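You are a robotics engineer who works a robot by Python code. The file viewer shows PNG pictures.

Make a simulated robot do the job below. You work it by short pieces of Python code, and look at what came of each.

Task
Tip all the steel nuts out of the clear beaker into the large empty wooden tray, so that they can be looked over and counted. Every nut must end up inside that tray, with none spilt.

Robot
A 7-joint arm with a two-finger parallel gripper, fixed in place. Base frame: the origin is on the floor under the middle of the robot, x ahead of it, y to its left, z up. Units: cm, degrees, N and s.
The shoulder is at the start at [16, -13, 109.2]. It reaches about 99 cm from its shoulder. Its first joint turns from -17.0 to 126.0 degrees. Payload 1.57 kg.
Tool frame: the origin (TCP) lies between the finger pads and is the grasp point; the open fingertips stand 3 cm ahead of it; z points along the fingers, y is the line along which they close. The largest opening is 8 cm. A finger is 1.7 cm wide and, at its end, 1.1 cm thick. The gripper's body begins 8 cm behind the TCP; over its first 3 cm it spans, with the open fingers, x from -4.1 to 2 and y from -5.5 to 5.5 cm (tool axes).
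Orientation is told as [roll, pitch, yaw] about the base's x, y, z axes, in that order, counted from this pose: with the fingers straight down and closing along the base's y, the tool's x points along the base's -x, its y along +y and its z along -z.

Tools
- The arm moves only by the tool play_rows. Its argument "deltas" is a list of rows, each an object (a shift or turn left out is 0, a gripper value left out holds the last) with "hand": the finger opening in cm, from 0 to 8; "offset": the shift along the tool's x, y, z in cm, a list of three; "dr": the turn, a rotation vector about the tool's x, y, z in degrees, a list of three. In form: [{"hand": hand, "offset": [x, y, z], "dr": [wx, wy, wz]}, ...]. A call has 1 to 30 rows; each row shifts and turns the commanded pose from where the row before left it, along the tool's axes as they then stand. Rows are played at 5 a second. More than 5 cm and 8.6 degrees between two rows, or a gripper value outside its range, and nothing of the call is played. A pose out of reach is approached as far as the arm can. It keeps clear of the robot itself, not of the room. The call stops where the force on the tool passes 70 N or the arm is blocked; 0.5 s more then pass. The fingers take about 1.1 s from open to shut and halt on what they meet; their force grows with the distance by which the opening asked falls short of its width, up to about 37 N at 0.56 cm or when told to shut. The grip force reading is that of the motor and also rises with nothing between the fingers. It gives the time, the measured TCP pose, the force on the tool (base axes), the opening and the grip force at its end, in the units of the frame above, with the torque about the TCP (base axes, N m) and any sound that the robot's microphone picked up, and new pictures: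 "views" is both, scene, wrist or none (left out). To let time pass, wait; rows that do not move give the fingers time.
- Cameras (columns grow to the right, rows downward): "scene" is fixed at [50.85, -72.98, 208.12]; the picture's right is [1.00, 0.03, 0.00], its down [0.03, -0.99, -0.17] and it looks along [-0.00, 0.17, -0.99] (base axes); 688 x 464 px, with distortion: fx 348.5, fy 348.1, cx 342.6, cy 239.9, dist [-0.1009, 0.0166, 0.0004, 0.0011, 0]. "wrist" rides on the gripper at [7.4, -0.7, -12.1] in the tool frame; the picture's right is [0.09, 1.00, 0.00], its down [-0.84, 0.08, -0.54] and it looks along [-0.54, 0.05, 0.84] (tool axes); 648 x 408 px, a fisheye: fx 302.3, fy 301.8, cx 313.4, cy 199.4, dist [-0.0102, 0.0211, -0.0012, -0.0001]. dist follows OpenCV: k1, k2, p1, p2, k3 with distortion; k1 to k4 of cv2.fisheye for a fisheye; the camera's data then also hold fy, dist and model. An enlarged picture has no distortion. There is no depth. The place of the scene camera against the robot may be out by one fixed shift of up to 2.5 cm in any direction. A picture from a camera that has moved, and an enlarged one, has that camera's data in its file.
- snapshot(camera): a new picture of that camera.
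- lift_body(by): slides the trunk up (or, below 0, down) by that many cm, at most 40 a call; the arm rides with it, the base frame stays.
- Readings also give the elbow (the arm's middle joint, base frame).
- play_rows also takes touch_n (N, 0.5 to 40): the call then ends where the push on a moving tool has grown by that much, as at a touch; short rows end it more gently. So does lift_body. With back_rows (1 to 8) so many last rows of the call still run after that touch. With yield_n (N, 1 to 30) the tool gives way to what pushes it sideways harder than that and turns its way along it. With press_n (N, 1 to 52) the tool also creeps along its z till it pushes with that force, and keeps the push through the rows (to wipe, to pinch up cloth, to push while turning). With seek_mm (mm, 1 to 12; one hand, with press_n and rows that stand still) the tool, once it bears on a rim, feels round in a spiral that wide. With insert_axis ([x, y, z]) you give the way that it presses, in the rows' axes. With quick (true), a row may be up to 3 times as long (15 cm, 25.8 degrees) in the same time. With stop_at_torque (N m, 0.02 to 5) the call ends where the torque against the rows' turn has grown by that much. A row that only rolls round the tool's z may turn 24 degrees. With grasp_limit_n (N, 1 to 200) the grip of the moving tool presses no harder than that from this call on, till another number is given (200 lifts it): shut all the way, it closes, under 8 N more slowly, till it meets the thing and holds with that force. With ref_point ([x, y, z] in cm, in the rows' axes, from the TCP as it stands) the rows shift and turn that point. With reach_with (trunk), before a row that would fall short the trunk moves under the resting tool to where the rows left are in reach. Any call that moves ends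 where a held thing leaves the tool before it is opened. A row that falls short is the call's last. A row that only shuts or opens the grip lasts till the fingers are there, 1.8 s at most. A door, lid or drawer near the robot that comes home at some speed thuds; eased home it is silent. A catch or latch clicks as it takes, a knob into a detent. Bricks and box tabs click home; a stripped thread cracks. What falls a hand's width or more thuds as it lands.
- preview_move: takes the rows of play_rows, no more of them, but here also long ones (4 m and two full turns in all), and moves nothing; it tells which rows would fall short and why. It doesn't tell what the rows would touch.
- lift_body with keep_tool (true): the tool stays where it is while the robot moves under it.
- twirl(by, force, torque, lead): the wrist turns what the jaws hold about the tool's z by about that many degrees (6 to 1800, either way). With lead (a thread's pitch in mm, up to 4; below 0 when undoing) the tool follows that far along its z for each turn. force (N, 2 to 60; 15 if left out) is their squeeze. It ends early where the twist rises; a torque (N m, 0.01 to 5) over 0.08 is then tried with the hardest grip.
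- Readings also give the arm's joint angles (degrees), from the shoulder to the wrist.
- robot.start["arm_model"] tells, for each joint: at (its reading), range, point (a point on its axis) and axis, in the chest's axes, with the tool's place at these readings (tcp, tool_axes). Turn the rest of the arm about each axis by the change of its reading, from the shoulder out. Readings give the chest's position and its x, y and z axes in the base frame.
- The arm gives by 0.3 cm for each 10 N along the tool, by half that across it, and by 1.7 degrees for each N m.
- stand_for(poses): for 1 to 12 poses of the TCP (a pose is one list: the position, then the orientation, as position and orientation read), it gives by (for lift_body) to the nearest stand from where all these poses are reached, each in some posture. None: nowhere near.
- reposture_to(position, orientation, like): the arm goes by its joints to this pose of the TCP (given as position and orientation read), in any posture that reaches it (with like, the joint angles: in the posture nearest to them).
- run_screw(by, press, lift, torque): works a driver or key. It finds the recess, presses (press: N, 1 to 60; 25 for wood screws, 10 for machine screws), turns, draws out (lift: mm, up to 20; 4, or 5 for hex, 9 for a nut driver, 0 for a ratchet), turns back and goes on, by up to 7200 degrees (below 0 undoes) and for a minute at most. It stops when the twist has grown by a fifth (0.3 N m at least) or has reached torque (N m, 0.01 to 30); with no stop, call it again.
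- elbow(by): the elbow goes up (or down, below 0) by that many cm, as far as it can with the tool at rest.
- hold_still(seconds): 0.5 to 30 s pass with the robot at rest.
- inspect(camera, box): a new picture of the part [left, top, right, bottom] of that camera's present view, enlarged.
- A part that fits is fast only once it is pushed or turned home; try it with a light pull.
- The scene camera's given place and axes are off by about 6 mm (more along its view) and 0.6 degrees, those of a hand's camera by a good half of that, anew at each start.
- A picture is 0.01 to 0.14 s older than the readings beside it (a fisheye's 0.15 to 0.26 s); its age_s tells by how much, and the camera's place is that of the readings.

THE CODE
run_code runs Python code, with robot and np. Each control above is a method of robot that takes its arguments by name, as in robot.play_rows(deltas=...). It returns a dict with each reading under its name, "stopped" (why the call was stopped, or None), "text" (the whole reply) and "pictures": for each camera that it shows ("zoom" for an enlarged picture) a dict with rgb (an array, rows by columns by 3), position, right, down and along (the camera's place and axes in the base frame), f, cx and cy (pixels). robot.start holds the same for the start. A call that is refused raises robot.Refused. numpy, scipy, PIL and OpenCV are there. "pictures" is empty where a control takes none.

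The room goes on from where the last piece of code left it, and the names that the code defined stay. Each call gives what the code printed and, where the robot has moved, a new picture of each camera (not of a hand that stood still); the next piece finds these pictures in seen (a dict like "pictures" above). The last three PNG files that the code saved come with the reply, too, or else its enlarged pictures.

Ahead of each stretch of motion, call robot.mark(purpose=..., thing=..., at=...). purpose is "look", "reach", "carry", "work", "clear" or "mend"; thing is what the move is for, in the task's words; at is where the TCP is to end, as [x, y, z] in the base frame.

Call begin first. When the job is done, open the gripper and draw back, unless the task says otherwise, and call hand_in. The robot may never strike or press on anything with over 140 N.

Request:
begin()

```text
The code runs in /workdir/runs/start0.
t: 0.0
position: [71.0, -3.52, 121.17]
orientation: [0.0, 0.0, 0.0]
ft_force: [0.1, -0.3, 0.3]
wrist_torque: [0.03, -0.01, 0.01]
finger_gap: 8.01
grasp_force: 0.1
joint angles: [-9.4, 23.7, 0.6, 73.6, -0.3, 82.7, 10.0]
elbow: [35.34, -9.92, 144.71]
trunk travel left (down, up): [-66.7, 12.3]
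chest position: [16.09, 0.05, 109.3]
chest axes: [[1.0, 0.0002, -0.0005], [-0.0002, 1.0, -0.0003], [0.0005, 0.0003, 1.0]]
at 0 s; pictures: scene, wrist
```

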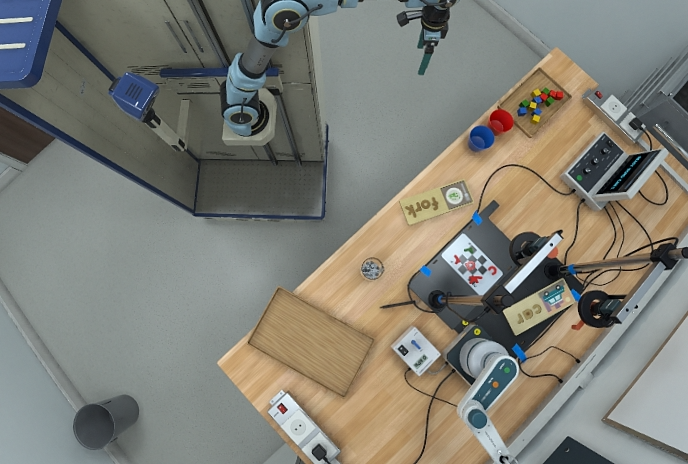

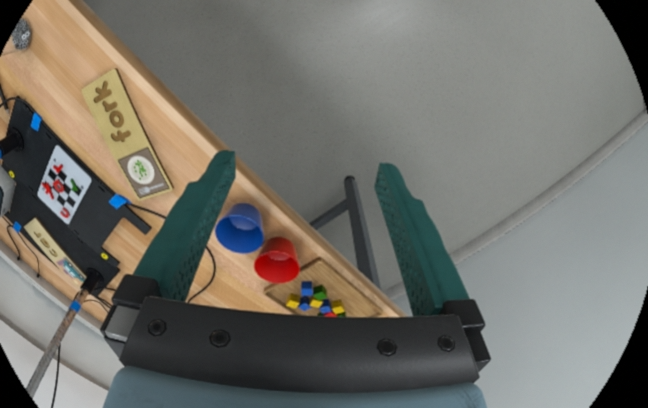

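```python
import cv2, json
from PIL import Image
s=robot.start
print(s.keys())
print(s['arm_model'])
for k,p in s['pictures'].items():
    print(k,{a:b for a,b in p.items() if a!='rgb'})
z1=robot.inspect(camera='scene',box=[340,240,410,295])
z2=robot.inspect(camera='scene',box=[210,220,470,420])
z3=robot.inspect(camera='wrist',box=[0,0,90,80])
for z in (z1,z2,z3):
    print(z['text'])
    print({a:b for a,b in z['pictures']['zoom'].items() if a!='rgb'}, z['pictures']['zoom']['rgb'].shape)
```

```text
dict_keys(['stopped', 'text', 't', 'position', 'orientation', 'ft_force', 'wrist_torque', 'finger_gap', 'grasp_force', 'joint angles', 'elbow', 'trunk travel left (down, up)', 'chest position', 'chest axes', 'pictures', 'arm_model'])
{'at': [-9.38, 23.67, 0.6, 73.65, -0.26, 82.68, 9.96], 'range': [[-15.0, 124.0], [-18.0, 155.0], [-147.0, 147.0], [2.0, 147.0], [-164.0, 164.0], [-115.0, 115.0], [-172.0, 172.0]], 'point': [[-0.05, -13.03, -9.96], [-0.06, -13.03, 0.04], [4.72, -12.24, 11.12], [19.4, -9.78, 35.38], [31.05, -7.75, 37.8], [54.78, -3.58, 34.72], [54.79, -3.58, 27.72]], 'axis': [[0.0005, 0.0003, -1.0], [-0.1629, 0.9866, 0.0002], [0.3956, 0.0652, 0.9161], [-0.1724, 0.985, 0.0044], [0.977, 0.1716, -0.1268], [-0.173, 0.9849, -0.0001], [0.0007, 0.0, -1.0]], 'slides': [False, False, False, False, False, False, False], 'tcp': [54.8, -3.58, 12.22], 'tool_axes': [[-1.0, 0.0, -0.0007], [0.0, 1.0, 0.0], [0.0007, 0.0, -1.0]]}
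scene {'position': array([ 50.85, -72.98, 208.12]), 'right': array([0.9997, 0.0259, 0.    ]), 'down': array([ 0.0255, -0.986 , -0.1651]), 'along': array([-0.0043,  0.165 , -0.9863]), 'f': 348.5, 'cx': 342.6, 'cy': 239.9, 'fy': 348.1, 'dist': array([-0.1009,  0.0166,  0.0004,  0.0011,  0.    ]), 'model': 'radial', 'age_s': 0.027}
wrist {'position': array([ 63.51,  -4.33, 133.42]), 'right': array([-9.200e-02,  9.957e-01,  3.000e-04]), 'down': array([0.8374, 0.0771, 0.5411]), 'along': array([ 0.5388,  0.0501, -0.8409]), 'f': 302.3, 'cx': 313.4, 'cy': 199.4, 'fy': 301.8, 'dist': array([-0.0102,  0.0211, -0.0012, -0.0001]), 'model': 'fisheye', 'age_s': 0.185}
8.28 times; it has an f, cx and cy of its own
{'position': array([ 50.85, -72.98, 208.12]), 'right': array([0.9997, 0.0259, 0.    ]), 'down': array([ 0.0255, -0.986 , -0.1651]), 'along': array([-0.0043,  0.165 , -0.9863]), 'f': 2886.6, 'cx': 74.3, 'cy': -0.9, 'age_s': 0.027} (459, 688, 3)
2.20 times; it has an f, cx and cy of its own
{'position': array([ 50.85, -72.98, 208.12]), 'right': array([0.9997, 0.0259, 0.    ]), 'down': array([ 0.0255, -0.986 , -0.1651]), 'along': array([-0.0043,  0.165 , -0.9863]), 'f': 766.8, 'cx': 350.7, 'cy': 44.4, 'age_s': 0.027} (459, 688, 3)
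1.32 times; it has an f, cx and cy of its own
{'position': array([ 63.51,  -4.33, 133.42]), 'right': array([-9.200e-02,  9.957e-01,  3.000e-04]), 'down': array([0.8374, 0.0771, 0.5411]), 'along': array([ 0.5388,  0.0501, -0.8409]), 'f': 399.5, 'cx': 856.5, 'cy': 856.5, 'age_s': 0.185} (648, 648, 3)
at 0 s; pictures: 002_zoom.png, 003_zoom.png, 004_zoom.png
```

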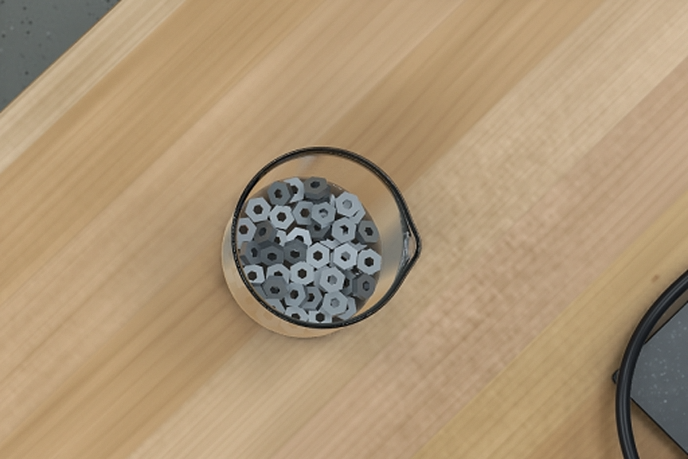

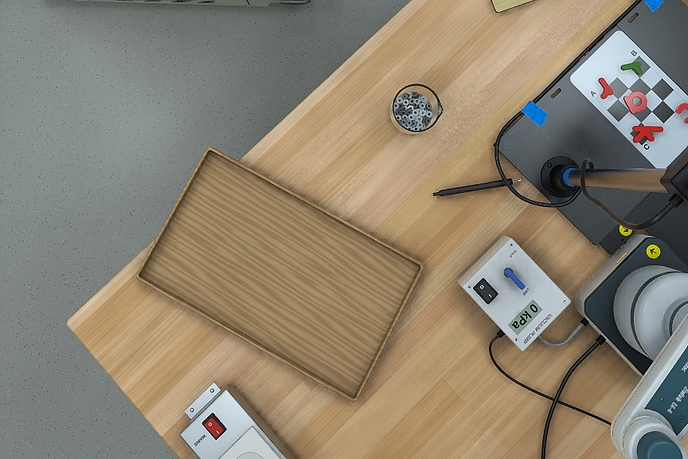

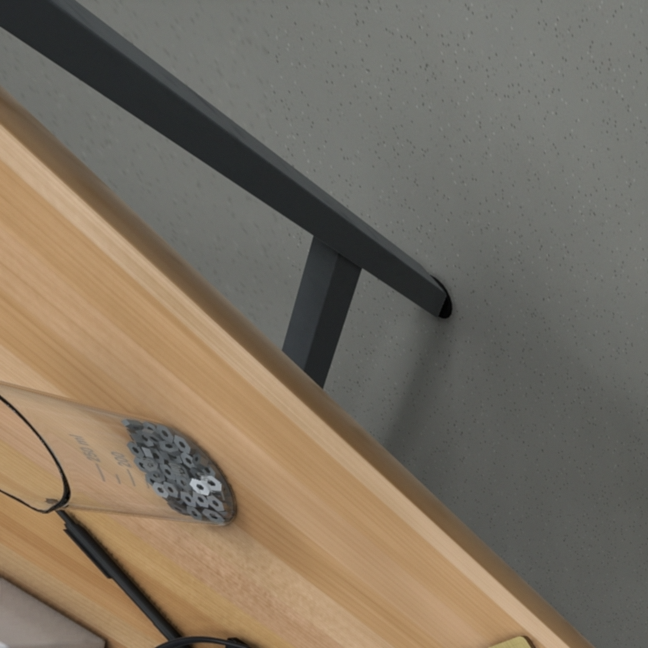

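```python
def ray(p,u,v):
    f=p['f'];fy=p.get('fy',f)
    K=np.array([[f,0,p['cx']],[0,fy,p['cy']],[0,0,1.]])
    pt=np.array([[[u,v]]],float)
    m=p.get('model')
    if m=='radial': x,y=cv2.undistortPoints(pt,K,np.array(p['dist']))[0,0]
    elif m=='fisheye': x,y=cv2.fisheye.undistortPoints(pt,K,np.array(p['dist']))[0,0]
    else: x,y=(u-p['cx'])/f,(v-p['cy'])/fy
    d=x*np.array(p['right'])+y*np.array(p['down'])+np.array(p['along'])
    return np.array(p['position'],float),d/np.linalg.norm(d)
def proj(p,X):
    X=np.atleast_2d(X)-np.array(p['position'])
    c=np.stack([X@p['right'],X@p['down'],X@p['along']],1)
    f=p['f'];fy=p.get('fy',f)
    K=np.array([[f,0,p['cx']],[0,fy,p['cy']],[0,0,1.]])
    m=p.get('model')
    if m=='radial': return cv2.projectPoints(c,np.zeros(3),np.zeros(3),K,np.array(p['dist']))[0][:,0]
    if m=='fisheye': return cv2.fisheye.projectPoints(c[None],np.zeros(3),np.zeros(3),K,np.array(p['dist']))[0][0]
    return np.stack([f*c[:,0]/c[:,2]+p['cx'],fy*c[:,1]/c[:,2]+p['cy']],1)
def atz(p,u,v,z):
    o,d=ray(p,u,v);return o+d*(z-o[2])/d[2]
def tri(*obs):
    A=np.zeros((3,3));b=np.zeros(3);rs=[ray(*o) for o in obs]
    for o,d in rs:
        M=np.eye(3)-np.outer(d,d);A+=M;b+=M@o
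    X=np.linalg.solve(A,b)
    return X,[float(np.linalg.norm(np.cross(X-o,d))) for o,d in rs]
np.set_printoptions(precision=2,suppress=True)
Z1,Z2,Z3=[z['pictures']['zoom'] for z in (z1,z2,z3)]
S0=s['pictures']['scene'];W0=s['pictures']['wrist']
print('spout',tri((Z1,421,246),(Z3,64,507)))
print('pen tip',tri((Z2,434,195),(Z3,58,512)))
Z4=robot.inspect(camera='wrist',box=[60,50,200,220])['pictures']['zoom']
Z5=robot.inspect(camera='scene',box=[385,165,505,245])['pictures']['zoom']
Z6=robot.inspect(camera='wrist',box=[0,10,40,60])['pictures']['zoom']
```

```text
spout (array([ 63.71, -63.43,  94.51]), [0.5363289382605181, 0.5363289382605244])
pen tip (array([ 63.7 , -76.05,  86.69]), [0.17476461297946344, 0.17476461297945817])
at 0 s; pictures: 005_zoom.png, 006_zoom.png, 007_zoom.png
```

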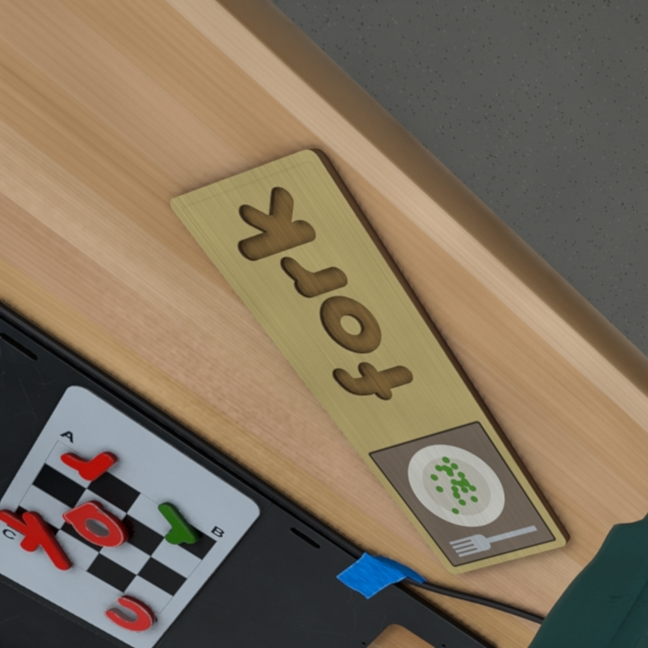

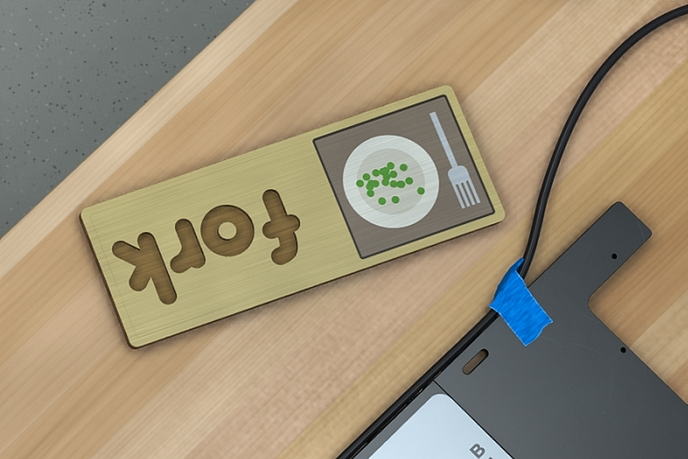

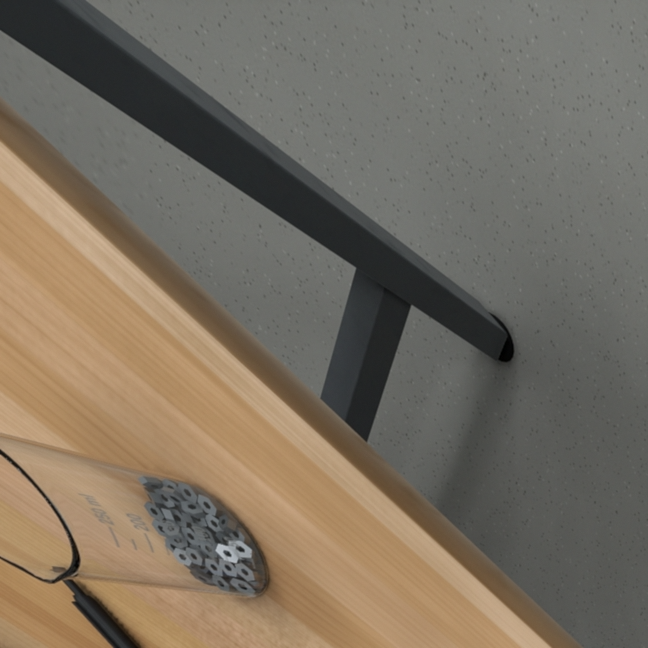

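```python
pairs=[((314,139),(479,421)),((445,95),(555,539)),((494,213),(454,567)),((361,259),(370,453)),((391,181),(456,485)),((227,231),(349,326)),((421,191),(455,511)),((527,346),(336,577))]
for a,b in pairs:
    X,e=tri((Z5,*a),(Z4,*b))
    o,d=ray(Z4,*b); P=o+d*((X-o)@d)
    print(X,e,2*(P-X))
Z7=robot.inspect(camera='scene',box=[380,0,480,85])['pictures']['zoom']
print(proj(Z7,[[71,-3.52-4.5,118.17],[71,-3.52+4.5,118.17],[63.51,-4.33,133.42]]))
Z8=robot.inspect(camera='scene',box=[380,200,688,464])['pictures']['zoom']
Z9=robot.inspect(camera='scene',box=[100,0,460,240])['pictures']['zoom']
```

```text
[ 85.21 -32.77  86.94] [0.4406362185742551, 0.4406362185742443] [-0.82 -0.15 -0.28]
[ 93.89 -29.57  86.82] [0.454728851656321, 0.45472885165636673] [-0.79 -0.25 -0.37]
[ 96.95 -37.41  86.7 ] [0.358810007106246, 0.3588100071062338] [-0.62 -0.2  -0.3 ]
[ 88.22 -40.67  86.7 ] [0.37038288736051467, 0.37038288736055036] [-0.68 -0.14 -0.25]
[ 90.16 -35.48  86.84] [0.4712404394529646, 0.4712404394529971] [-0.85 -0.2  -0.34]
[ 79.56 -39.07  87.02] [0.3152925155806691, 0.3152925155806899] [-0.61 -0.06 -0.16]
[ 92.17 -36.09  86.81] [0.40371191306124604, 0.40371191306123966] [-0.72 -0.19 -0.31]
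[ 98.65 -46.22  86.79] [0.4158153594122169, 0.4158153594122196] [-0.73 -0.22 -0.34]
[[270.27 401.32]
 [268.76 269.68]
 [189.16 144.22]]
at 0 s; pictures: 008_zoom.png, 009_zoom.png, 010_zoom.png
```

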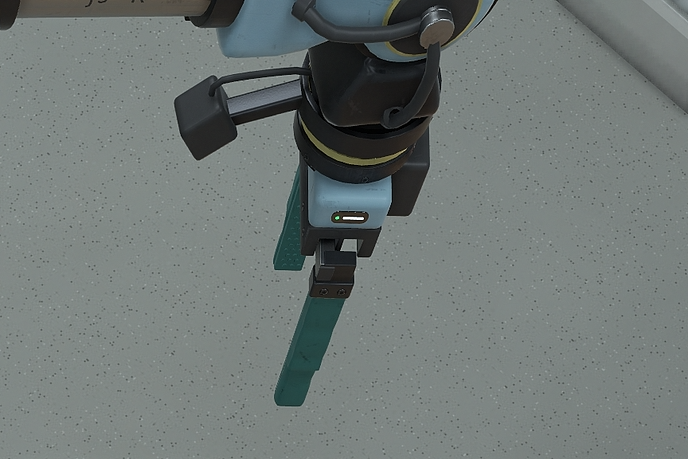

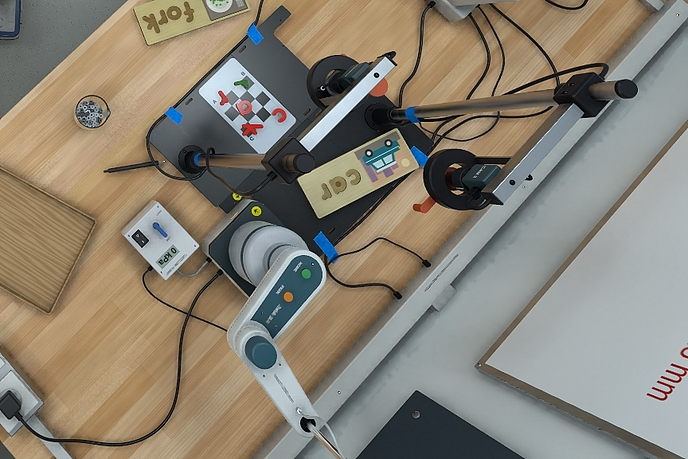

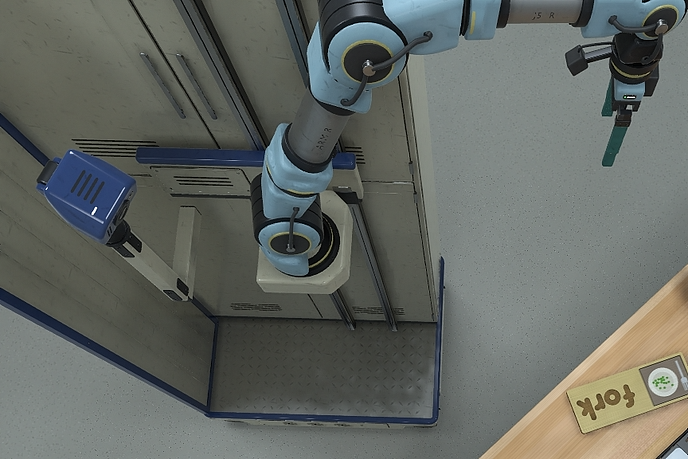

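```python
from scipy.optimize import least_squares
from scipy.spatial.transform import Rotation as Rot, Slerp
def adj(p,dp,dr):
    q=dict(p);R=Rot.from_rotvec(np.radians(dr))
    q['position']=np.array(p['position'])+dp
    for k in('right','down','along'): q[k]=R.apply(np.array(p[k]))
    return q
allp=[(Z5,a,Z4,b) for a,b in pairs]+[(Z2,(434,195),Z3,(58,512))]
def res(x):
    r=[]
    for A,a,B,b in allp:
        o1,d1=ray(adj(A,x[:3],x[3:6]),*a);o2,d2=ray(adj(B,x[6:9],x[9:12]),*b)
        n=np.cross(d1,d2);n/=np.linalg.norm(n);r.append((o1-o2)@n/0.1)
    q=proj(adj(Z7,x[:3],x[3:6]),[[71,-3.52-5.0,118.17],[71,-3.52+4.0,118.17]])
    r+=list(((q-np.array([[288,406],[287,270]]))/np.array([2,4])).ravel())
    r+=list(x[:3]/1.3)+list(x[3:6]/0.4)+list(x[6:9]/0.25)+list(x[9:12]/0.25)
    return r
sol=least_squares(res,np.zeros(12));xc=sol.x;print(xc,np.array(res(xc)))
SC=lambda p:adj(p,xc[:3],xc[3:6]); WC=lambda p:adj(p,xc[6:9],xc[9:12])
for A,a,B,b in allp: print(tri((SC(A),*a),(WC(B),*b)))
print('spout',tri((SC(Z1),421,246),(WC(Z6),54,581)))
T1=robot.inspect(camera='scene',box=[235,275,390,405])['pictures']['zoom']
T2=robot.inspect(camera='scene',box=[315,355,375,405])['pictures']['zoom']
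T3=robot.inspect(camera='scene',box=[240,280,310,355])['pictures']['zoom']
```

```text
[-0.31  0.35 -0.77 -0.11  0.1   0.33 -0.11  0.11  0.09  0.05  0.01 -0.1 ] [-0.44 -0.33  0.95  0.37 -1.16  1.27  0.15 -0.88  0.17 -0.14 -0.6  -0.08
  0.09 -0.24  0.27 -0.59 -0.27  0.26  0.82 -0.44  0.44  0.35  0.2   0.02
 -0.39]
(array([ 84.61, -32.65,  86.98]), [0.022139316077671174, 0.022139316077669502])
(array([ 93.15, -29.42,  87.01]), [0.016492195759024424, 0.01649219575898645])
(array([ 96.2 , -37.2 ,  86.92]), [0.0474636329341833, 0.04746363293421886])
(array([ 87.59, -40.5 ,  86.8 ]), [0.01869513171174814, 0.01869513171178532])
(array([ 89.5 , -35.33,  86.96]), [0.05811885243510814, 0.05811885243510147])
(array([ 79.02, -38.96,  87.  ]), [0.06352449641413496, 0.06352449641410242])
(array([ 91.48, -35.91,  86.96]), [0.007722027539901993, 0.007722027539883281])
(array([ 97.9 , -45.94,  87.  ]), [0.044071263364939085, 0.04407126336494376])
(array([ 63.29, -75.85,  86.72]), [0.008492989293112029, 0.008492989293129081])
spout (array([ 63.41, -63.39,  95.35]), [0.07488296062689138, 0.0748829606269112])
at 0 s; pictures: 011_zoom.png, 012_zoom.png, 013_zoom.png
```

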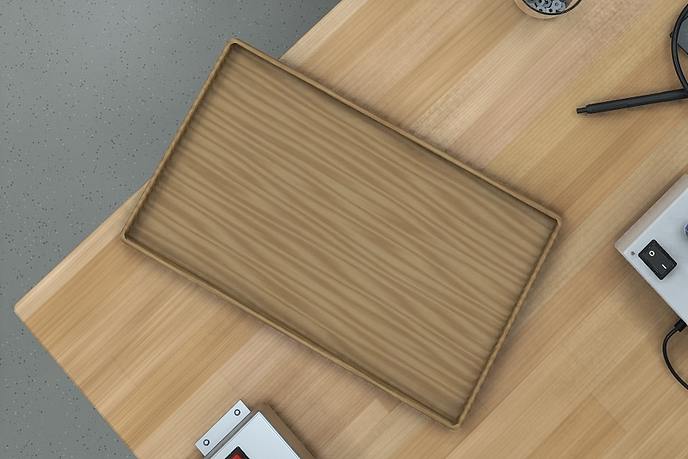

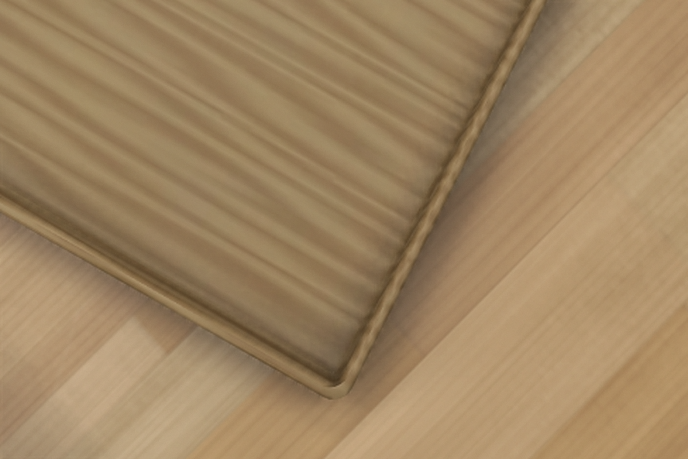

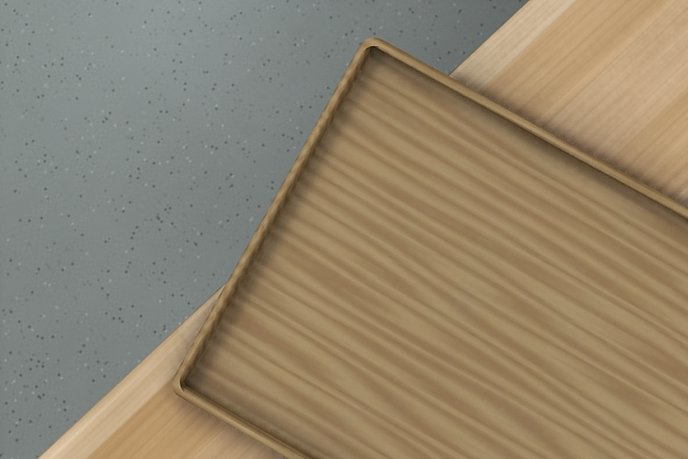

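```python
def circ(P):
    P=np.array(P)[:,:2];A=np.c_[2*P,np.ones(len(P))];c=np.linalg.lstsq(A,(P**2).sum(1),rcond=None)[0]
    return c[:2],np.sqrt(c[2]+c[:2]@c[:2])
rim=[(322,146),(231,237),(322,329),(257,173),(257,301),(386,172),(380,308)]
c,r=circ([atz(SC(Z1),*q,95.6) for q in rim]);print('rim',c,r)
sp=atz(SC(Z1),422,246,95.6);print(sp,np.degrees(np.arctan2(*(sp[:2]-c)[::-1])),np.linalg.norm(sp[:2]-c))
print('base',circ([atz(SC(Z1),*q,86.6) for q in [(221,257),(245,314),(302,338),(228,291),(275,333),(330,333)]]))
tr=np.array([atz(SC(T1),*q,88.8) for q in [(232,37),(565,218),(457,432),(120,238)]]);print(tr,tr.mean(0),np.linalg.norm(tr-np.roll(tr,1,0),axis=1),np.degrees(np.arctan2(*(tr[1]-tr[0])[1::-1])))
e1,e2=atz(SC(Z2),410,0,86.1),atz(SC(Z2),68,321,86.1);print('edge',e1,e2)
ed=(e1-e2)/np.linalg.norm(e1-e2);en=np.array([-ed[1],ed[0],0]);print(en,np.degrees(np.arctan2(-en[1],-en[0])),(np.r_[c,86.1]-e1)@en)
print('pump',[atz(SC(Z2),*q,91) for q in [(458,281),(505,236),(571,300),(523,350)]])
print('pole',atz(SC(Z2),560,177,87.5))
print('lite6',atz(SC(Z2),575,295,90),atz(SC(Z2),640,235,90))
print(robot.preview_move(deltas=[{'offset':[0,-20,5],'dr':[0,0,30]}]))
```

```text
rim [ 59.63 -63.18] 3.536572587890957
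[ 63.49 -63.42  95.6 ] -3.4453729125644585 3.869322397528079
base (array([ 59.49, -63.3 ]), np.float64(3.357436357017871))
[[  28.4   -69.52   88.8 ]
 [  61.9   -85.95   88.8 ]
 [  51.99 -105.88   88.8 ]
 [  18.72  -89.2    88.8 ]] [ 40.25 -87.64  88.8 ] [21.94 37.31 22.26 37.22] -26.126686791334702
edge [ 59.03 -45.01  86.1 ] [  8.25 -96.34  86.1 ]
[-0.71  0.7   0.  ] -44.694139581307255 -13.203281545666476
pump [array([ 66.51, -87.97,  91.  ]), array([ 73.38, -81.34,  91.  ]), array([ 82.98, -90.12,  91.  ]), array([ 75.96, -97.27,  91.  ])]
pole [ 82.54 -72.49  87.5 ]
lite6 [ 83.86 -89.54  90.  ] [ 93.66 -80.64  90.  ]
{'stopped': None, 'text': 'every row is in reach', 'every row is in reach': '', 'pictures': {}}
at 0 s; pictures: scene, wrist
```

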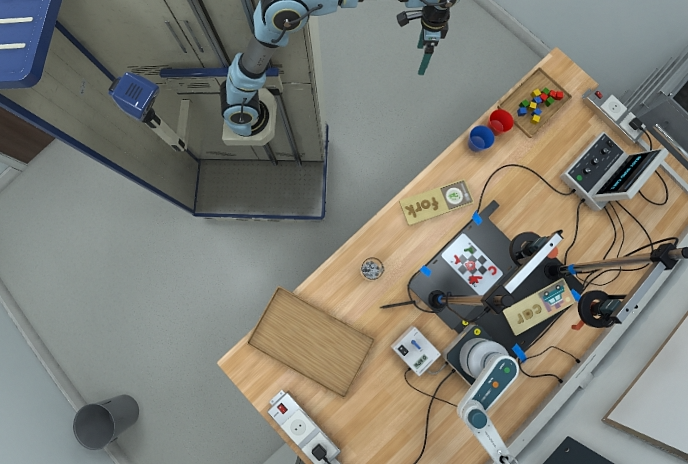

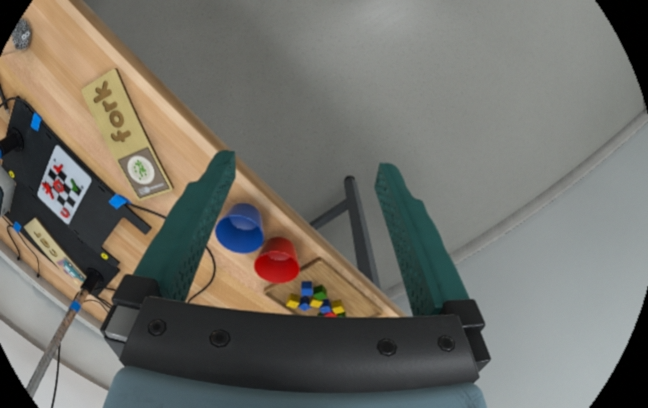

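```python
AM=s['arm_model'];CH=np.array(s['chest position'])
R0=np.diag([-1.,1,-1])
def ori2R(o): return Rot.from_euler('xyz',o,degrees=True).as_matrix()@R0
def R2ori(R): return Rot.from_matrix(R@R0).as_euler('xyz',degrees=True)
def fk(q,ch=None):
    ch=CH if ch is None else ch
    R=np.eye(3);t=np.zeros(3);ps=[];ax=[]
    for i in range(7):
        a=np.array(AM['axis'][i]);a/=np.linalg.norm(a);p=np.array(AM['point'][i])
        ps.append(R@p+t+ch);ax.append(R@a)
        Ri=Rot.from_rotvec(a*np.radians(q[i]-AM['at'][i])).as_matrix()
        t=t+R@(p-Ri@p);R=R@Ri
    return R@np.array(AM['tcp'])+t+ch,R@np.array(AM['tool_axes']).T,np.array(ps),np.array(ax)
def ik(q,P,R):
    q=np.array(q,float)
    for _ in range(60):
        p,r,ps,ax=fk(q)
        e=np.r_[(P-p)/30,Rot.from_matrix(R@r.T).as_rotvec()]
        if np.linalg.norm(e)<1e-4:break
        J=np.vstack([np.cross(ax,p-ps).T/30,ax.T])
        q+=np.degrees(J.T@np.linalg.solve(J@J.T+1e-3*np.eye(6),e))
    return q,np.linalg.norm(e)
def toolR(az,p): return ori2R([0,-(90-p),az])
def uv(a): return np.array([np.cos(np.radians(a)),np.sin(np.radians(a)),0])
def rows(P,R,poses):
    out=[]
    for p,r in poses:
        out.append({'offset':[float(v) for v in R.T@(p-P)],'dr':[float(v) for v in Rot.from_matrix(R.T@r).as_rotvec(degrees=True)]});P,R=p,r
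    return out
def interp(P,R,P2,R2,ts):
    sl=Slerp([0,1],Rot.from_matrix([R,R2]))
    return [(P+(P2-P)*t,sl(t).as_matrix()) for t in ts]
Ps,Rs=np.array(s['position']),ori2R(s['orientation'])
def plan(az,p,pd,n=1):
    Rg=toolR(az,p);G=np.array([59.6,-63.2,91.0])-0.7*Rg[:,2]
    pre=G-11*Rg[:,2]
    lip=np.array([63.5,-63.4,95.6])
    L=interp(Ps,Rs,pre,Rg,np.linspace(0,1,5*n+1)[1:])+interp(pre,Rg,G,Rg,np.linspace(0,1,n+1)[1:])+[(G+[0,0,6],Rg)]
    Y=Rot.from_euler('z',pd+3.5,degrees=True).as_matrix()
    def pose(th):
        T=Rot.from_rotvec(uv(pd+90)*np.radians(th)).as_matrix()@Y
        l=np.array([40,-87.5,89.5+max(0,10.5*np.cos(np.radians(th)))])
        return l+T@(G-lip),T@Rg
    L+=interp(*L[-1],*pose(20),np.linspace(0,1,3*n+1)[1:])
    L+=[pose(th) for th in np.linspace(20,135,10*n+1)[1:]]
    return L
for az,p,pd in[(-49,25,-3.5),(-49,25,10),(-42,25,0)]:
    print(az,p,pd,robot.preview_move(deltas=rows(Ps,Rs,plan(az,p,pd)))['text'])
    q=AM['at']
    for i,(P,R) in enumerate(plan(az,p,pd,4)):
        q,e=ik(q,P,R)
        if i%4==0: print(i,q.round(0),round(e,3),fk(q)[2][3].round(0),fk(q)[2][5].round(0))
```

```text
-49 25 -3.5 every row is in reach
0 [-9. 20. -1. 81. -2. 76. 10.] 0.0 [ 33. -10. 146.] [ 69.  -6. 142.]
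4 [ -5.  10.  -6. 106.  -9.  50.  15.] 0.0 [ 27. -12. 148.] [ 61. -13. 136.]
8 [ -2.   6. -15. 123. -24.  25.  28.] 0.0 [ 24. -14. 149.] [ 53. -20. 129.]
12 [-40.  30. -78. 135. -67. -20.  79.] 0.0 [ 34.  -3. 144.] [ 47. -27. 121.]
16 [-20.  53. -75. 139. -35. -52.  64.] 0.0 [ 48.  -5. 133.] [ 42. -34. 112.]
20 [ -3.  67. -65. 132. -16. -64.  63.] 0.0 [ 54. -14. 124.] [ 41. -42. 104.]
24 [  1.  65. -66. 119. -22. -54.  67.] 0.0 [ 53. -17. 125.] [ 46. -47. 107.]
28 [ 15.  66. -68. 114. -35. -59.  67.] 0.0 [ 51. -26. 125.] [ 39. -55. 108.]
32 [ 28.  68. -70. 104. -45. -61.  68.] 0.0 [ 48. -34. 123.] [ 32. -64. 110.]
36 [ 42.  72. -71.  90. -53. -62.  71.] 0.0 [ 42. -42. 120.] [ 25. -72. 111.]
40 [ 39.  74. -76.  88. -61. -57.  73.] 0.0 [ 44. -40. 120.] [ 28. -72. 113.]
44 [ 36.  76. -80.  86. -70. -53.  77.] 0.0 [ 45. -39. 118.] [ 31. -72. 114.]
48 [ 34.  80. -84.  83. -80. -50.  83.] 0.0 [ 47. -39. 116.] [ 34. -72. 114.]
52 [ 32.  85. -88.  80. -89. -49.  89.] 0.0 [ 48. -38. 113.] [ 38. -72. 113.]
56 [ 31.  90. -93.  75. -98. -49.  96.] 0.0 [ 48. -37. 109.] [ 42. -73. 111.]
60 [  31.   96.  -98.   70. -107.  -51.  102.] 0.0 [ 48. -37. 106.] [ 46. -73. 108.]
64 [  32.  100. -104.   63. -115.  -55.  107.] 0.0 [ 48. -37. 103.] [ 49. -73. 107.]
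68 [  34.  103. -109.   56. -123.  -60.  110.] 0.0 [ 47. -38. 101.] [ 53. -73. 105.]
72 [  36.  106. -114.   48. -130.  -65.  113.] 0.0 [ 46. -39. 100.] [ 56. -73. 102.]
76 [  39.  107. -119.   39. -137.  -71.  114.] 0.0 [ 44. -40.  99.] [ 58. -74.  99.]
-49 25 10 every row is in reach
0 [-9. 20. -1. 81. -2. 76. 10.] 0.0 [ 33. -10. 146.] [ 69.  -6. 142.]
4 [ -5.  10.  -6. 106.  -9.  50.  15.] 0.0 [ 27. -12. 148.] [ 61. -13. 136.]
8 [ -2.   6. -15. 123. -24.  25.  28.] 0.0 [ 24. -14. 149.] [ 53. -20. 129.]
12 [-40.  30. -78. 135. -67. -20.  79.] 0.0 [ 34.  -3. 144.] [ 47. -27. 121.]
16 [-20.  53. -75. 139. -35. -52.  64.] 0.0 [ 48.  -5. 133.] [ 42. -34. 112.]
20 [ -3.  67. -65. 132. -16. -64.  63.] 0.0 [ 54. -14. 124.] [ 41. -42. 104.]
24 [  1.  65. -66. 119. -22. -54.  67.] 0.0 [ 53. -17. 125.] [ 46. -47. 107.]
28 [ 17.  67. -68. 113. -36. -64.  65.] 0.0 [ 51. -27. 124.] [ 38. -57. 108.]
32 [ 33.  70. -70. 100. -46. -70.  64.] 0.0 [ 46. -37. 122.] [ 30. -66. 109.]
36 [ 49.  75. -72.  81. -54. -73.  66.] 0.0 [ 39. -45. 119.] [ 22. -76. 111.]
40 [ 45.  76. -77.  82. -59. -69.  65.] 0.0 [ 41. -44. 118.] [ 24. -75. 113.]
44 [ 42.  79. -82.  81. -64. -64.  65.] 0.0 [ 43. -42. 117.] [ 27. -75. 114.]
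48 [ 38.  82. -86.  81. -69. -59.  66.] 0.0 [ 45. -41. 115.] [ 31. -74. 114.]
52 [ 35.  86. -90.  80. -74. -54.  68.] 0.0 [ 47. -39. 112.] [ 35. -73. 113.]
56 [ 33.  91. -94.  79. -80. -50.  71.] 0.0 [ 48. -38. 109.] [ 38. -73. 111.]
60 [ 31.  97. -98.  77. -88. -47.  77.] 0.0 [ 49. -37. 105.] [ 42. -72. 108.]
64 [  30.  102. -104.   74.  -97.  -46.   83.] 0.0 [ 49. -36. 102.] [ 46. -71. 107.]
68 [  29.  107. -109.   70. -105.  -47.   89.] 0.0 [ 48. -35.  99.] [ 49. -71. 105.]
72 [  30.  111. -115.   66. -113.  -49.   93.] 0.0 [ 47. -35.  96.] [ 52. -70. 102.]
76 [  31.  116. -121.   62. -120.  -51.   97.] 0.0 [ 46. -35.  94.] [ 54. -70.  99.]
-42 25 0 every row is in reach
0 [-8. 20. -1. 82. -1. 75. 10.] 0.0 [ 33. -10. 146.] [ 69.  -6. 142.]
4 [ -4.  10.  -6. 106.  -8.  49.  12.] 0.0 [ 27. -13. 148.] [ 60. -14. 136.]
8 [  1.   5. -13. 124. -17.  23.  18.] 0.0 [ 24. -14. 149.] [ 53. -22. 129.]
12 [-15.  13. -48. 136. -37. -10.  36.] 0.0 [ 28. -13. 148.] [ 46. -29. 121.]
16 [  0.  33. -52. 139. -30. -46.  35.] 0.0 [ 40. -16. 142.] [ 40. -37. 112.]
20 [ 16.  50. -46. 131. -21. -65.  38.] 0.0 [ 47. -24. 133.] [ 38. -44. 104.]
24 [ 17.  50. -45. 118. -25. -53.  44.] 0.0 [ 46. -25. 133.] [ 44. -49. 107.]
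28 [ 30.  51. -48. 112. -42. -54.  48.] 0.0 [ 43. -32. 133.] [ 37. -58. 108.]
32 [ 42.  55. -50. 100. -57. -56.  53.] 0.0 [ 40. -38. 130.] [ 30. -66. 110.]
36 [ 54.  62. -52.  84. -68. -58.  61.] 0.0 [ 35. -44. 126.] [ 23. -74. 111.]
40 [ 50.  62. -57.  83. -77. -52.  65.] 0.0 [ 37. -43. 126.] [ 25. -74. 114.]
44 [ 45.  64. -63.  81. -85. -48.  70.] 0.0 [ 40. -42. 125.] [ 29. -74. 115.]
48 [ 41.  68. -68.  78. -94. -46.  77.] 0.0 [ 42. -41. 123.] [ 32. -74. 115.]
52 [  38.   73.  -74.   75. -103.  -45.   84.] 0.0 [ 44. -40. 120.] [ 36. -74. 114.]
56 [  35.   80.  -80.   71. -111.  -46.   92.] 0.0 [ 46. -39. 116.] [ 41. -74. 113.]
60 [  34.   87.  -86.   66. -119.  -49.   99.] 0.0 [ 47. -39. 111.] [ 45. -74. 110.]
64 [  34.   92.  -92.   60. -127.  -54.  104.] 0.0 [ 47. -39. 108.] [ 49. -74. 109.]
68 [  35.   96.  -97.   53. -134.  -59.  109.] 0.0 [ 47. -39. 106.] [ 52. -74. 106.]
72 [  37.  100. -103.   44. -140.  -66.  112.] 0.0 [ 46. -40. 104.] [ 56. -74. 104.]
76 [  41.  102. -108.   34. -147.  -73.  114.] 0.0 [ 44. -42. 102.] [ 58. -74. 100.]
at 0 s; pictures: scene, wrist
```

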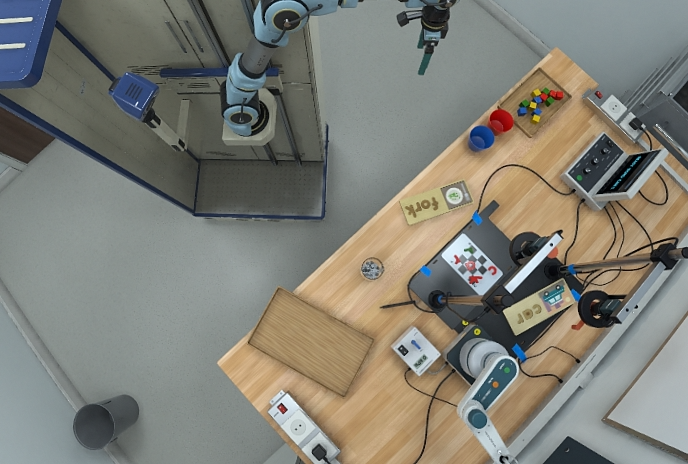

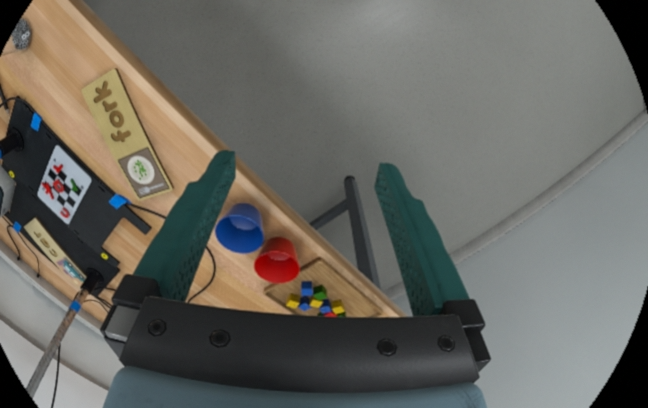

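```python
AZ,PT=-47,25
Rg=toolR(AZ,PT);B=np.array([59.6,-63.2,91.0]);G=B-0.7*Rg[:,2]
pre=G-11*Rg[:,2]
qt,e=ik([49,35,0,132,0,-70,0],pre,Rg);print(pre,R2ori(Rg),qt,e)
q0=np.array(AM['at'])
for t in np.linspace(0,1,21):
    p,r,ps,_=fk(q0+(qt-q0)*t)
    tips=[p+r@np.array([0,y,3]) for y in(-4.5,4.5)]
    print(round(t,2),p,[round(float(np.linalg.norm((k-B)[:2])),1) for k in tips],round(tips[0][2],1),ps[3])
```

```text
[ 52.37 -55.44  95.94] [  0. -65. -47.] [ 50.43  34.89  -0.5  136.38  -4.31 -56.29   1.  ] 6.890151926614411e-07
0.0 [ 70.89  -3.53 121.52] [56.3, 65.2] 118.5 [ 35.49  -9.73 144.68]
0.05 [ 72.81  -6.34 119.05] [54.0, 62.9] 116.0 [ 35.98 -10.72 144.48]
0.1 [ 74.44  -9.32 116.66] [51.6, 60.4] 113.6 [ 36.41 -11.74 144.29]
0.15 [ 75.74 -12.46 114.35] [49.0, 57.8] 111.3 [ 36.79 -12.81 144.08]
0.2 [ 76.71 -15.7  112.15] [46.2, 55.1] 109.1 [ 37.11 -13.91 143.88]
0.25 [ 77.35 -19.02 110.06] [43.4, 52.2] 107.1 [ 37.37 -15.05 143.67]
0.3 [ 77.64 -22.37 108.08] [40.5, 49.3] 105.2 [ 37.56 -16.21 143.46]
0.35 [ 77.58 -25.71 106.23] [37.4, 46.3] 103.4 [ 37.69 -17.4  143.24]
0.4 [ 77.2  -29.02 104.51] [34.3, 43.2] 101.7 [ 37.75 -18.61 143.02]
0.45 [ 76.48 -32.25 102.92] [31.1, 40.0] 100.2 [ 37.74 -19.84 142.8 ]
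0.5 [ 75.45 -35.38 101.48] [27.9, 36.7] 98.8 [ 37.66 -21.08 142.58]
0.55 [ 74.12 -38.36 100.19] [24.6, 33.5] 97.7 [ 37.5  -22.34 142.35]
0.6 [ 72.51 -41.19  99.05] [21.3, 30.2] 96.6 [ 37.27 -23.59 142.12]
0.65 [ 70.64 -43.82  98.07] [17.9, 26.9] 95.8 [ 36.97 -24.85 141.88]
0.7 [ 68.53 -46.23  97.26] [14.7, 23.6] 95.1 [ 36.59 -26.1  141.65]
0.75 [ 66.21 -48.42  96.61] [11.5, 20.4] 94.6 [ 36.13 -27.34 141.41]
0.8 [ 63.7  -50.36  96.13] [8.5, 17.4] 94.2 [ 35.6  -28.56 141.16]
0.85 [ 61.04 -52.04  95.82] [6.2, 14.5] 94.1 [ 34.99 -29.77 140.91]
0.9 [ 58.24 -53.45  95.69] [5.3, 11.9] 94.1 [ 34.3  -30.96 140.66]
0.95 [ 55.34 -54.59  95.73] [6.6, 10.0] 94.3 [ 33.55 -32.11 140.41]
1.0 [ 52.37 -55.44  95.94] [9.1, 9.1] 94.7 [ 32.71 -33.24 140.15]
at 0 s; pictures: none, as the robot has not moved
```

```python
pre=G-14*Rg[:,2]+[0,0,1.5]
qt,e=ik([49,35,0,132,0,-70,0],pre,Rg);print(pre,qt)
print(min(np.linalg.norm((fk(q0+(qt-q0)*t)[0]+fk(q0+(qt-q0)*t)[1]@np.array([0,-4.5,3])-B)[:2]) for t in np.linspace(0,1,60)))
robot.mark(purpose='reach',thing='clear beaker',at=[float(v) for v in G])
r=robot.reposture_to(position=[float(v) for v in pre],orientation=[0,-65,AZ],like=[float(v) for v in qt])
print(r['text'])
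```

```text
[ 50.51 -53.46  98.71] [ 50.67  28.87  -0.58 141.3   -4.74 -55.2    1.16]
7.50447265543712
t: 4.4
position: [50.44, -53.48, 98.85]
orientation: [-0.2, -65.1, -46.7]
ft_force: [0.0, 0.2, 0.4]
wrist_torque: [0.0, 0.0, -0.02]
finger_gap: 8.01
grasp_force: 0.1
joint angles: [50.5, 28.5, -0.7, 141.4, -4.8, -55.1, 1.2]
elbow: [30.26, -30.55, 142.87]
trunk travel left (down, up): [-66.7, 12.3]
chest position: [16.07, -0.0, 109.3]
chest axes: [[1.0, 0.0, -0.0004], [0.0, 1.0, 0.0002], [0.0004, -0.0002, 1.0]]
at 4 s; pictures: scene, wrist
```

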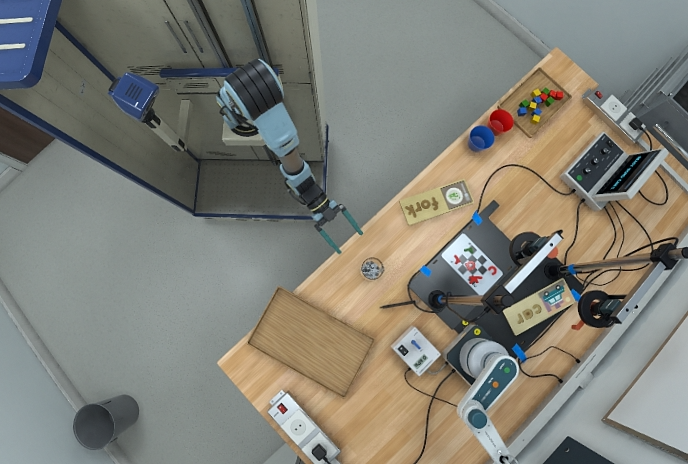

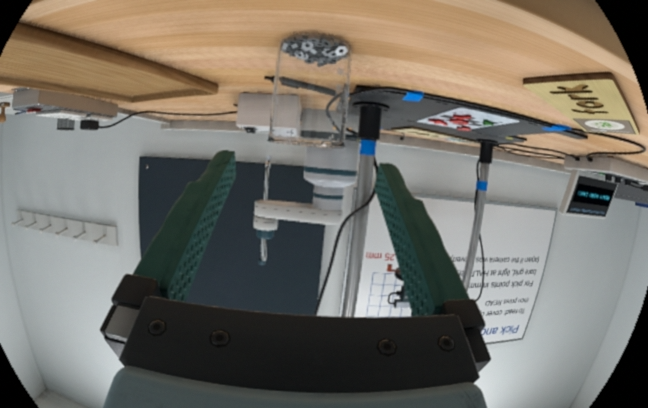

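```python
W1=seen['wrist']
A1=robot.inspect(camera='wrist',box=[245,20,380,160])['pictures']['zoom']
A2=robot.inspect(camera='wrist',box=[110,50,230,125])['pictures']['zoom']
A3=robot.inspect(camera='scene',box=[290,180,400,290])['pictures']['zoom']
print(W1['position'])
```

```text
[ 40.44 -43.83  97.24]
at 4 s; pictures: 022_zoom.png, 023_zoom.png, 024_zoom.png
```

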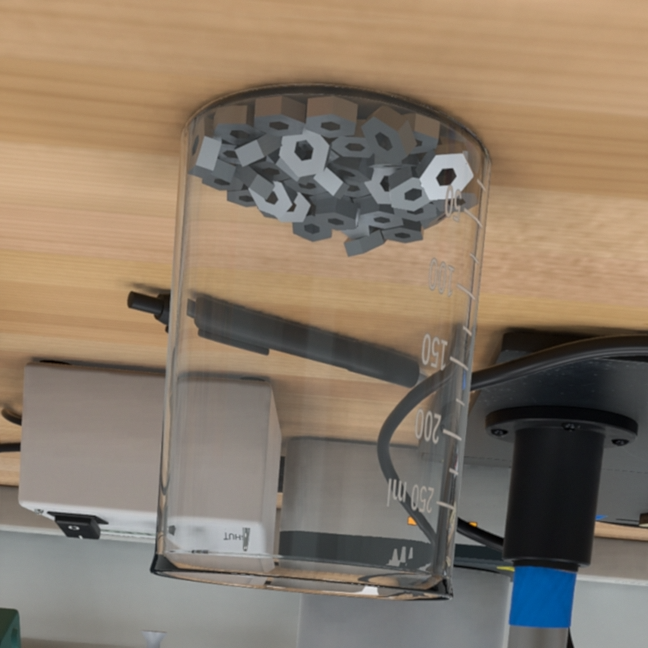

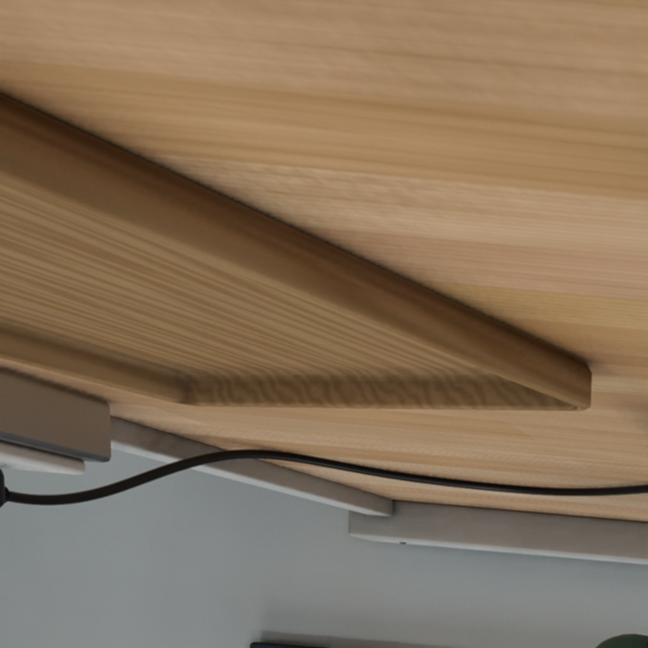

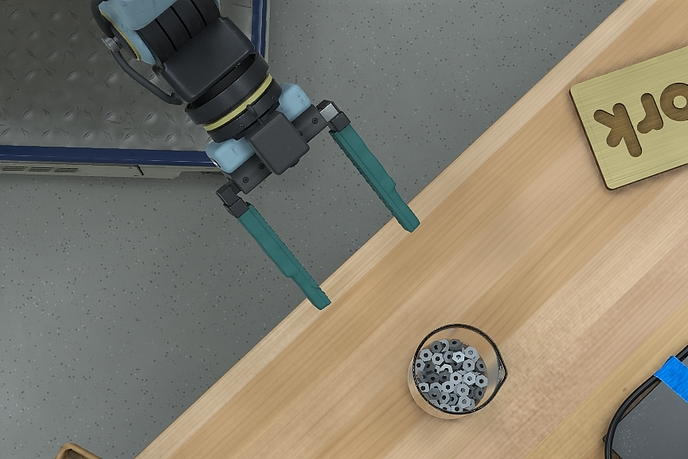

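```python
P1,R1=np.array(r['position']),ori2R(r['orientation'])
tipsW=[P1+R1@np.array([0,y,3]) for y in(-4,4)]
print('tips pred',proj(SC(A3),tipsW),tipsW)
to=[atz(SC(A3),331,303,tipsW[0][2]),atz(SC(A3),410,232,tipsW[1][2])];print(to,np.mean(to,0)-np.mean(tipsW,0))
# beaker from wrist silhouettes
for cam in (A1,):
    o=cam['position']
    az=lambda u,v:np.arctan2(*ray(cam,u,v)[1][1::-1])
    L=[az(181,150),az(168,350),az(156,540)];Rr=[az(491,165),az(479,280),az(453,560)]
    print(np.degrees(L),np.degrees(Rr))
    m=(np.mean(L)+np.mean(Rr))/2;h=abs(np.mean(L)-np.mean(Rr))/2
    D=np.linalg.norm((B-o)[:2]);print('centre',o[:2]+D*np.array([np.cos(m),np.sin(m)]),'radius',D*np.sin(h))
    def hz(cam,u,v,D):
        o,d=ray(cam,u,v);return o+d*D/np.linalg.norm(d[:2])
    print('bottom near',hz(cam,335,84,D-3.3),'rim near',hz(cam,300,578,D-3.5),'rim far',hz(cam,300,595,D+3.5))
print('pen',tri((SC(Z2),434,195),(A1,128,301)))
print('tray corner',tri((SC(T1),563,221),(A2,588,408)),tri((SC(T1),457,431),(A2,185,405)))
for nm,(u,v),X in[('corner bottom',(590,368),tr[1]),('corner top',(590,407),tr[1]),('far floor',(185,373),tr[2]+[-0.3,1,0]),('far top',(185,405),tr[2])]:
    print(nm,hz(A2,u,v,np.linalg.norm((X-o)[:2])))
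print('wrist tips',proj(W1,tipsW))
A4=robot.inspect(camera='wrist',box=[200,120,420,220])['pictures']['zoom']
print(proj(A4,[P1+R1@np.array([x,y,3]) for y in(-4,4) for x in(-.7,.7)]))
```

```text
tips pred [[327.52 297.45]
 [405.36 229.65]] [array([ 49.38, -58.2 ,  97.59]), array([ 55.22, -52.73,  97.58])]
[array([ 49.66, -58.63,  97.59]), array([ 55.58, -52.91,  97.58])] [ 0.32 -0.3   0.  ]
[-53.39 -53.41 -53.41] [-39.09 -39.13 -39.07]
centre [ 59.28 -63.51] radius 3.393299509671916
bottom near [ 56.9  -61.22  86.65] rim near [ 56.82 -61.02  96.03] rim far [ 61.67 -66.06  96.11]
pen (array([ 62.99, -75.99,  87.13]), [0.28647419121551204, 0.2864741912155236])
tray corner (array([ 61.51, -86.41,  88.27]), [0.2709301674615772, 0.270930167461587]) (array([  51.76, -105.97,   88.3 ]), [0.23960882226474972, 0.23960882226475327])
corner bottom [ 61.18 -86.3   86.79]
corner top [ 61.23 -86.28  88.25]
far floor [  51.34 -104.94   87.08]
far top [  51.51 -105.96   88.32]
wrist tips [[242.53 159.48]
 [384.98 171.15]]
[[137.   330.75]
 [134.22 266.01]
 [527.92 362.37]
 [543.29 300.62]]
at 4 s; pictures: 025_zoom.png
```

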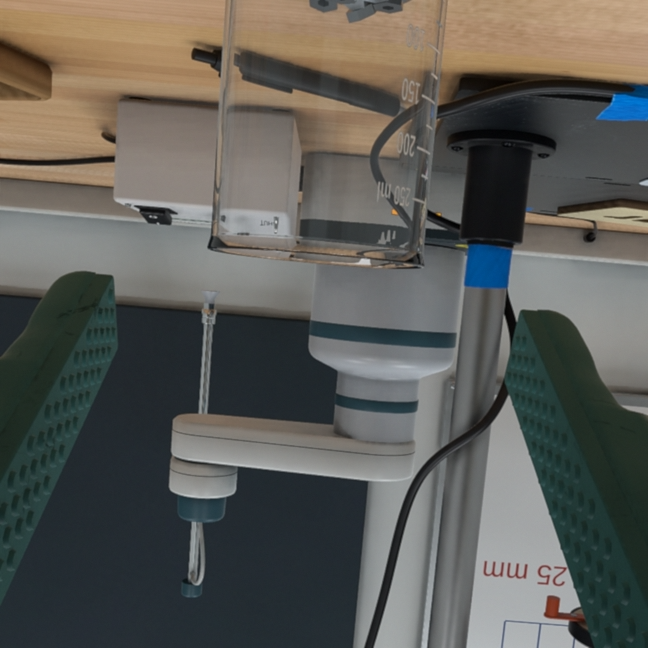

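```python
B=np.array([59.62,-63.19,90.8]);G=B-0.8*Rg[:,2]
def ease(n): 
    t=np.linspace(0,1,n+1)[1:];return t*t*(3-2*t)
n=12;ts=ease(n)
off=(P1-G)-((P1-G)@Rg[:,2])*Rg[:,2]
poses=[]
for t in ts:
    k=min(1,t/0.6);k=k*(2-k)
    poses.append((G+(1-t)*(P1-G-off)+(1-k)*off,interp(P1,R1,G,Rg,[k])[0][1]))
robot.mark(purpose='reach',thing='clear beaker',at=[float(v) for v in G])
r=robot.play_rows(deltas=rows(P1,R1,poses));print(G,r['text'])
A5=robot.inspect(camera='scene',box=[325,220,405,295])['pictures']['zoom']
```

```text
[ 59.13 -62.66  91.14] t: 7.1
position: [59.19, -62.59, 90.94]
orientation: [0.0, -65.0, -46.9]
ft_force: [0.4, -0.6, -0.3]
wrist_torque: [-0.01, -0.01, 0.0]
finger_gap: 8.01
grasp_force: 0.0
joint angles: [49.4, 46.9, -0.4, 117.7, -3.3, -49.8, 1.2]
elbow: [36.78, -37.44, 133.67]
joints allow a turn about the tool's z of: [290.0, -290.0]
trunk travel left (down, up): [-66.7, 12.3]
chest position: [16.1, -0.01, 109.21]
chest axes: [[1.0, 0.0, -0.0005], [0.0, 1.0, 0.0004], [0.0005, -0.0004, 1.0]]
at 7 s; pictures: scene, wrist, 027_zoom.png
```

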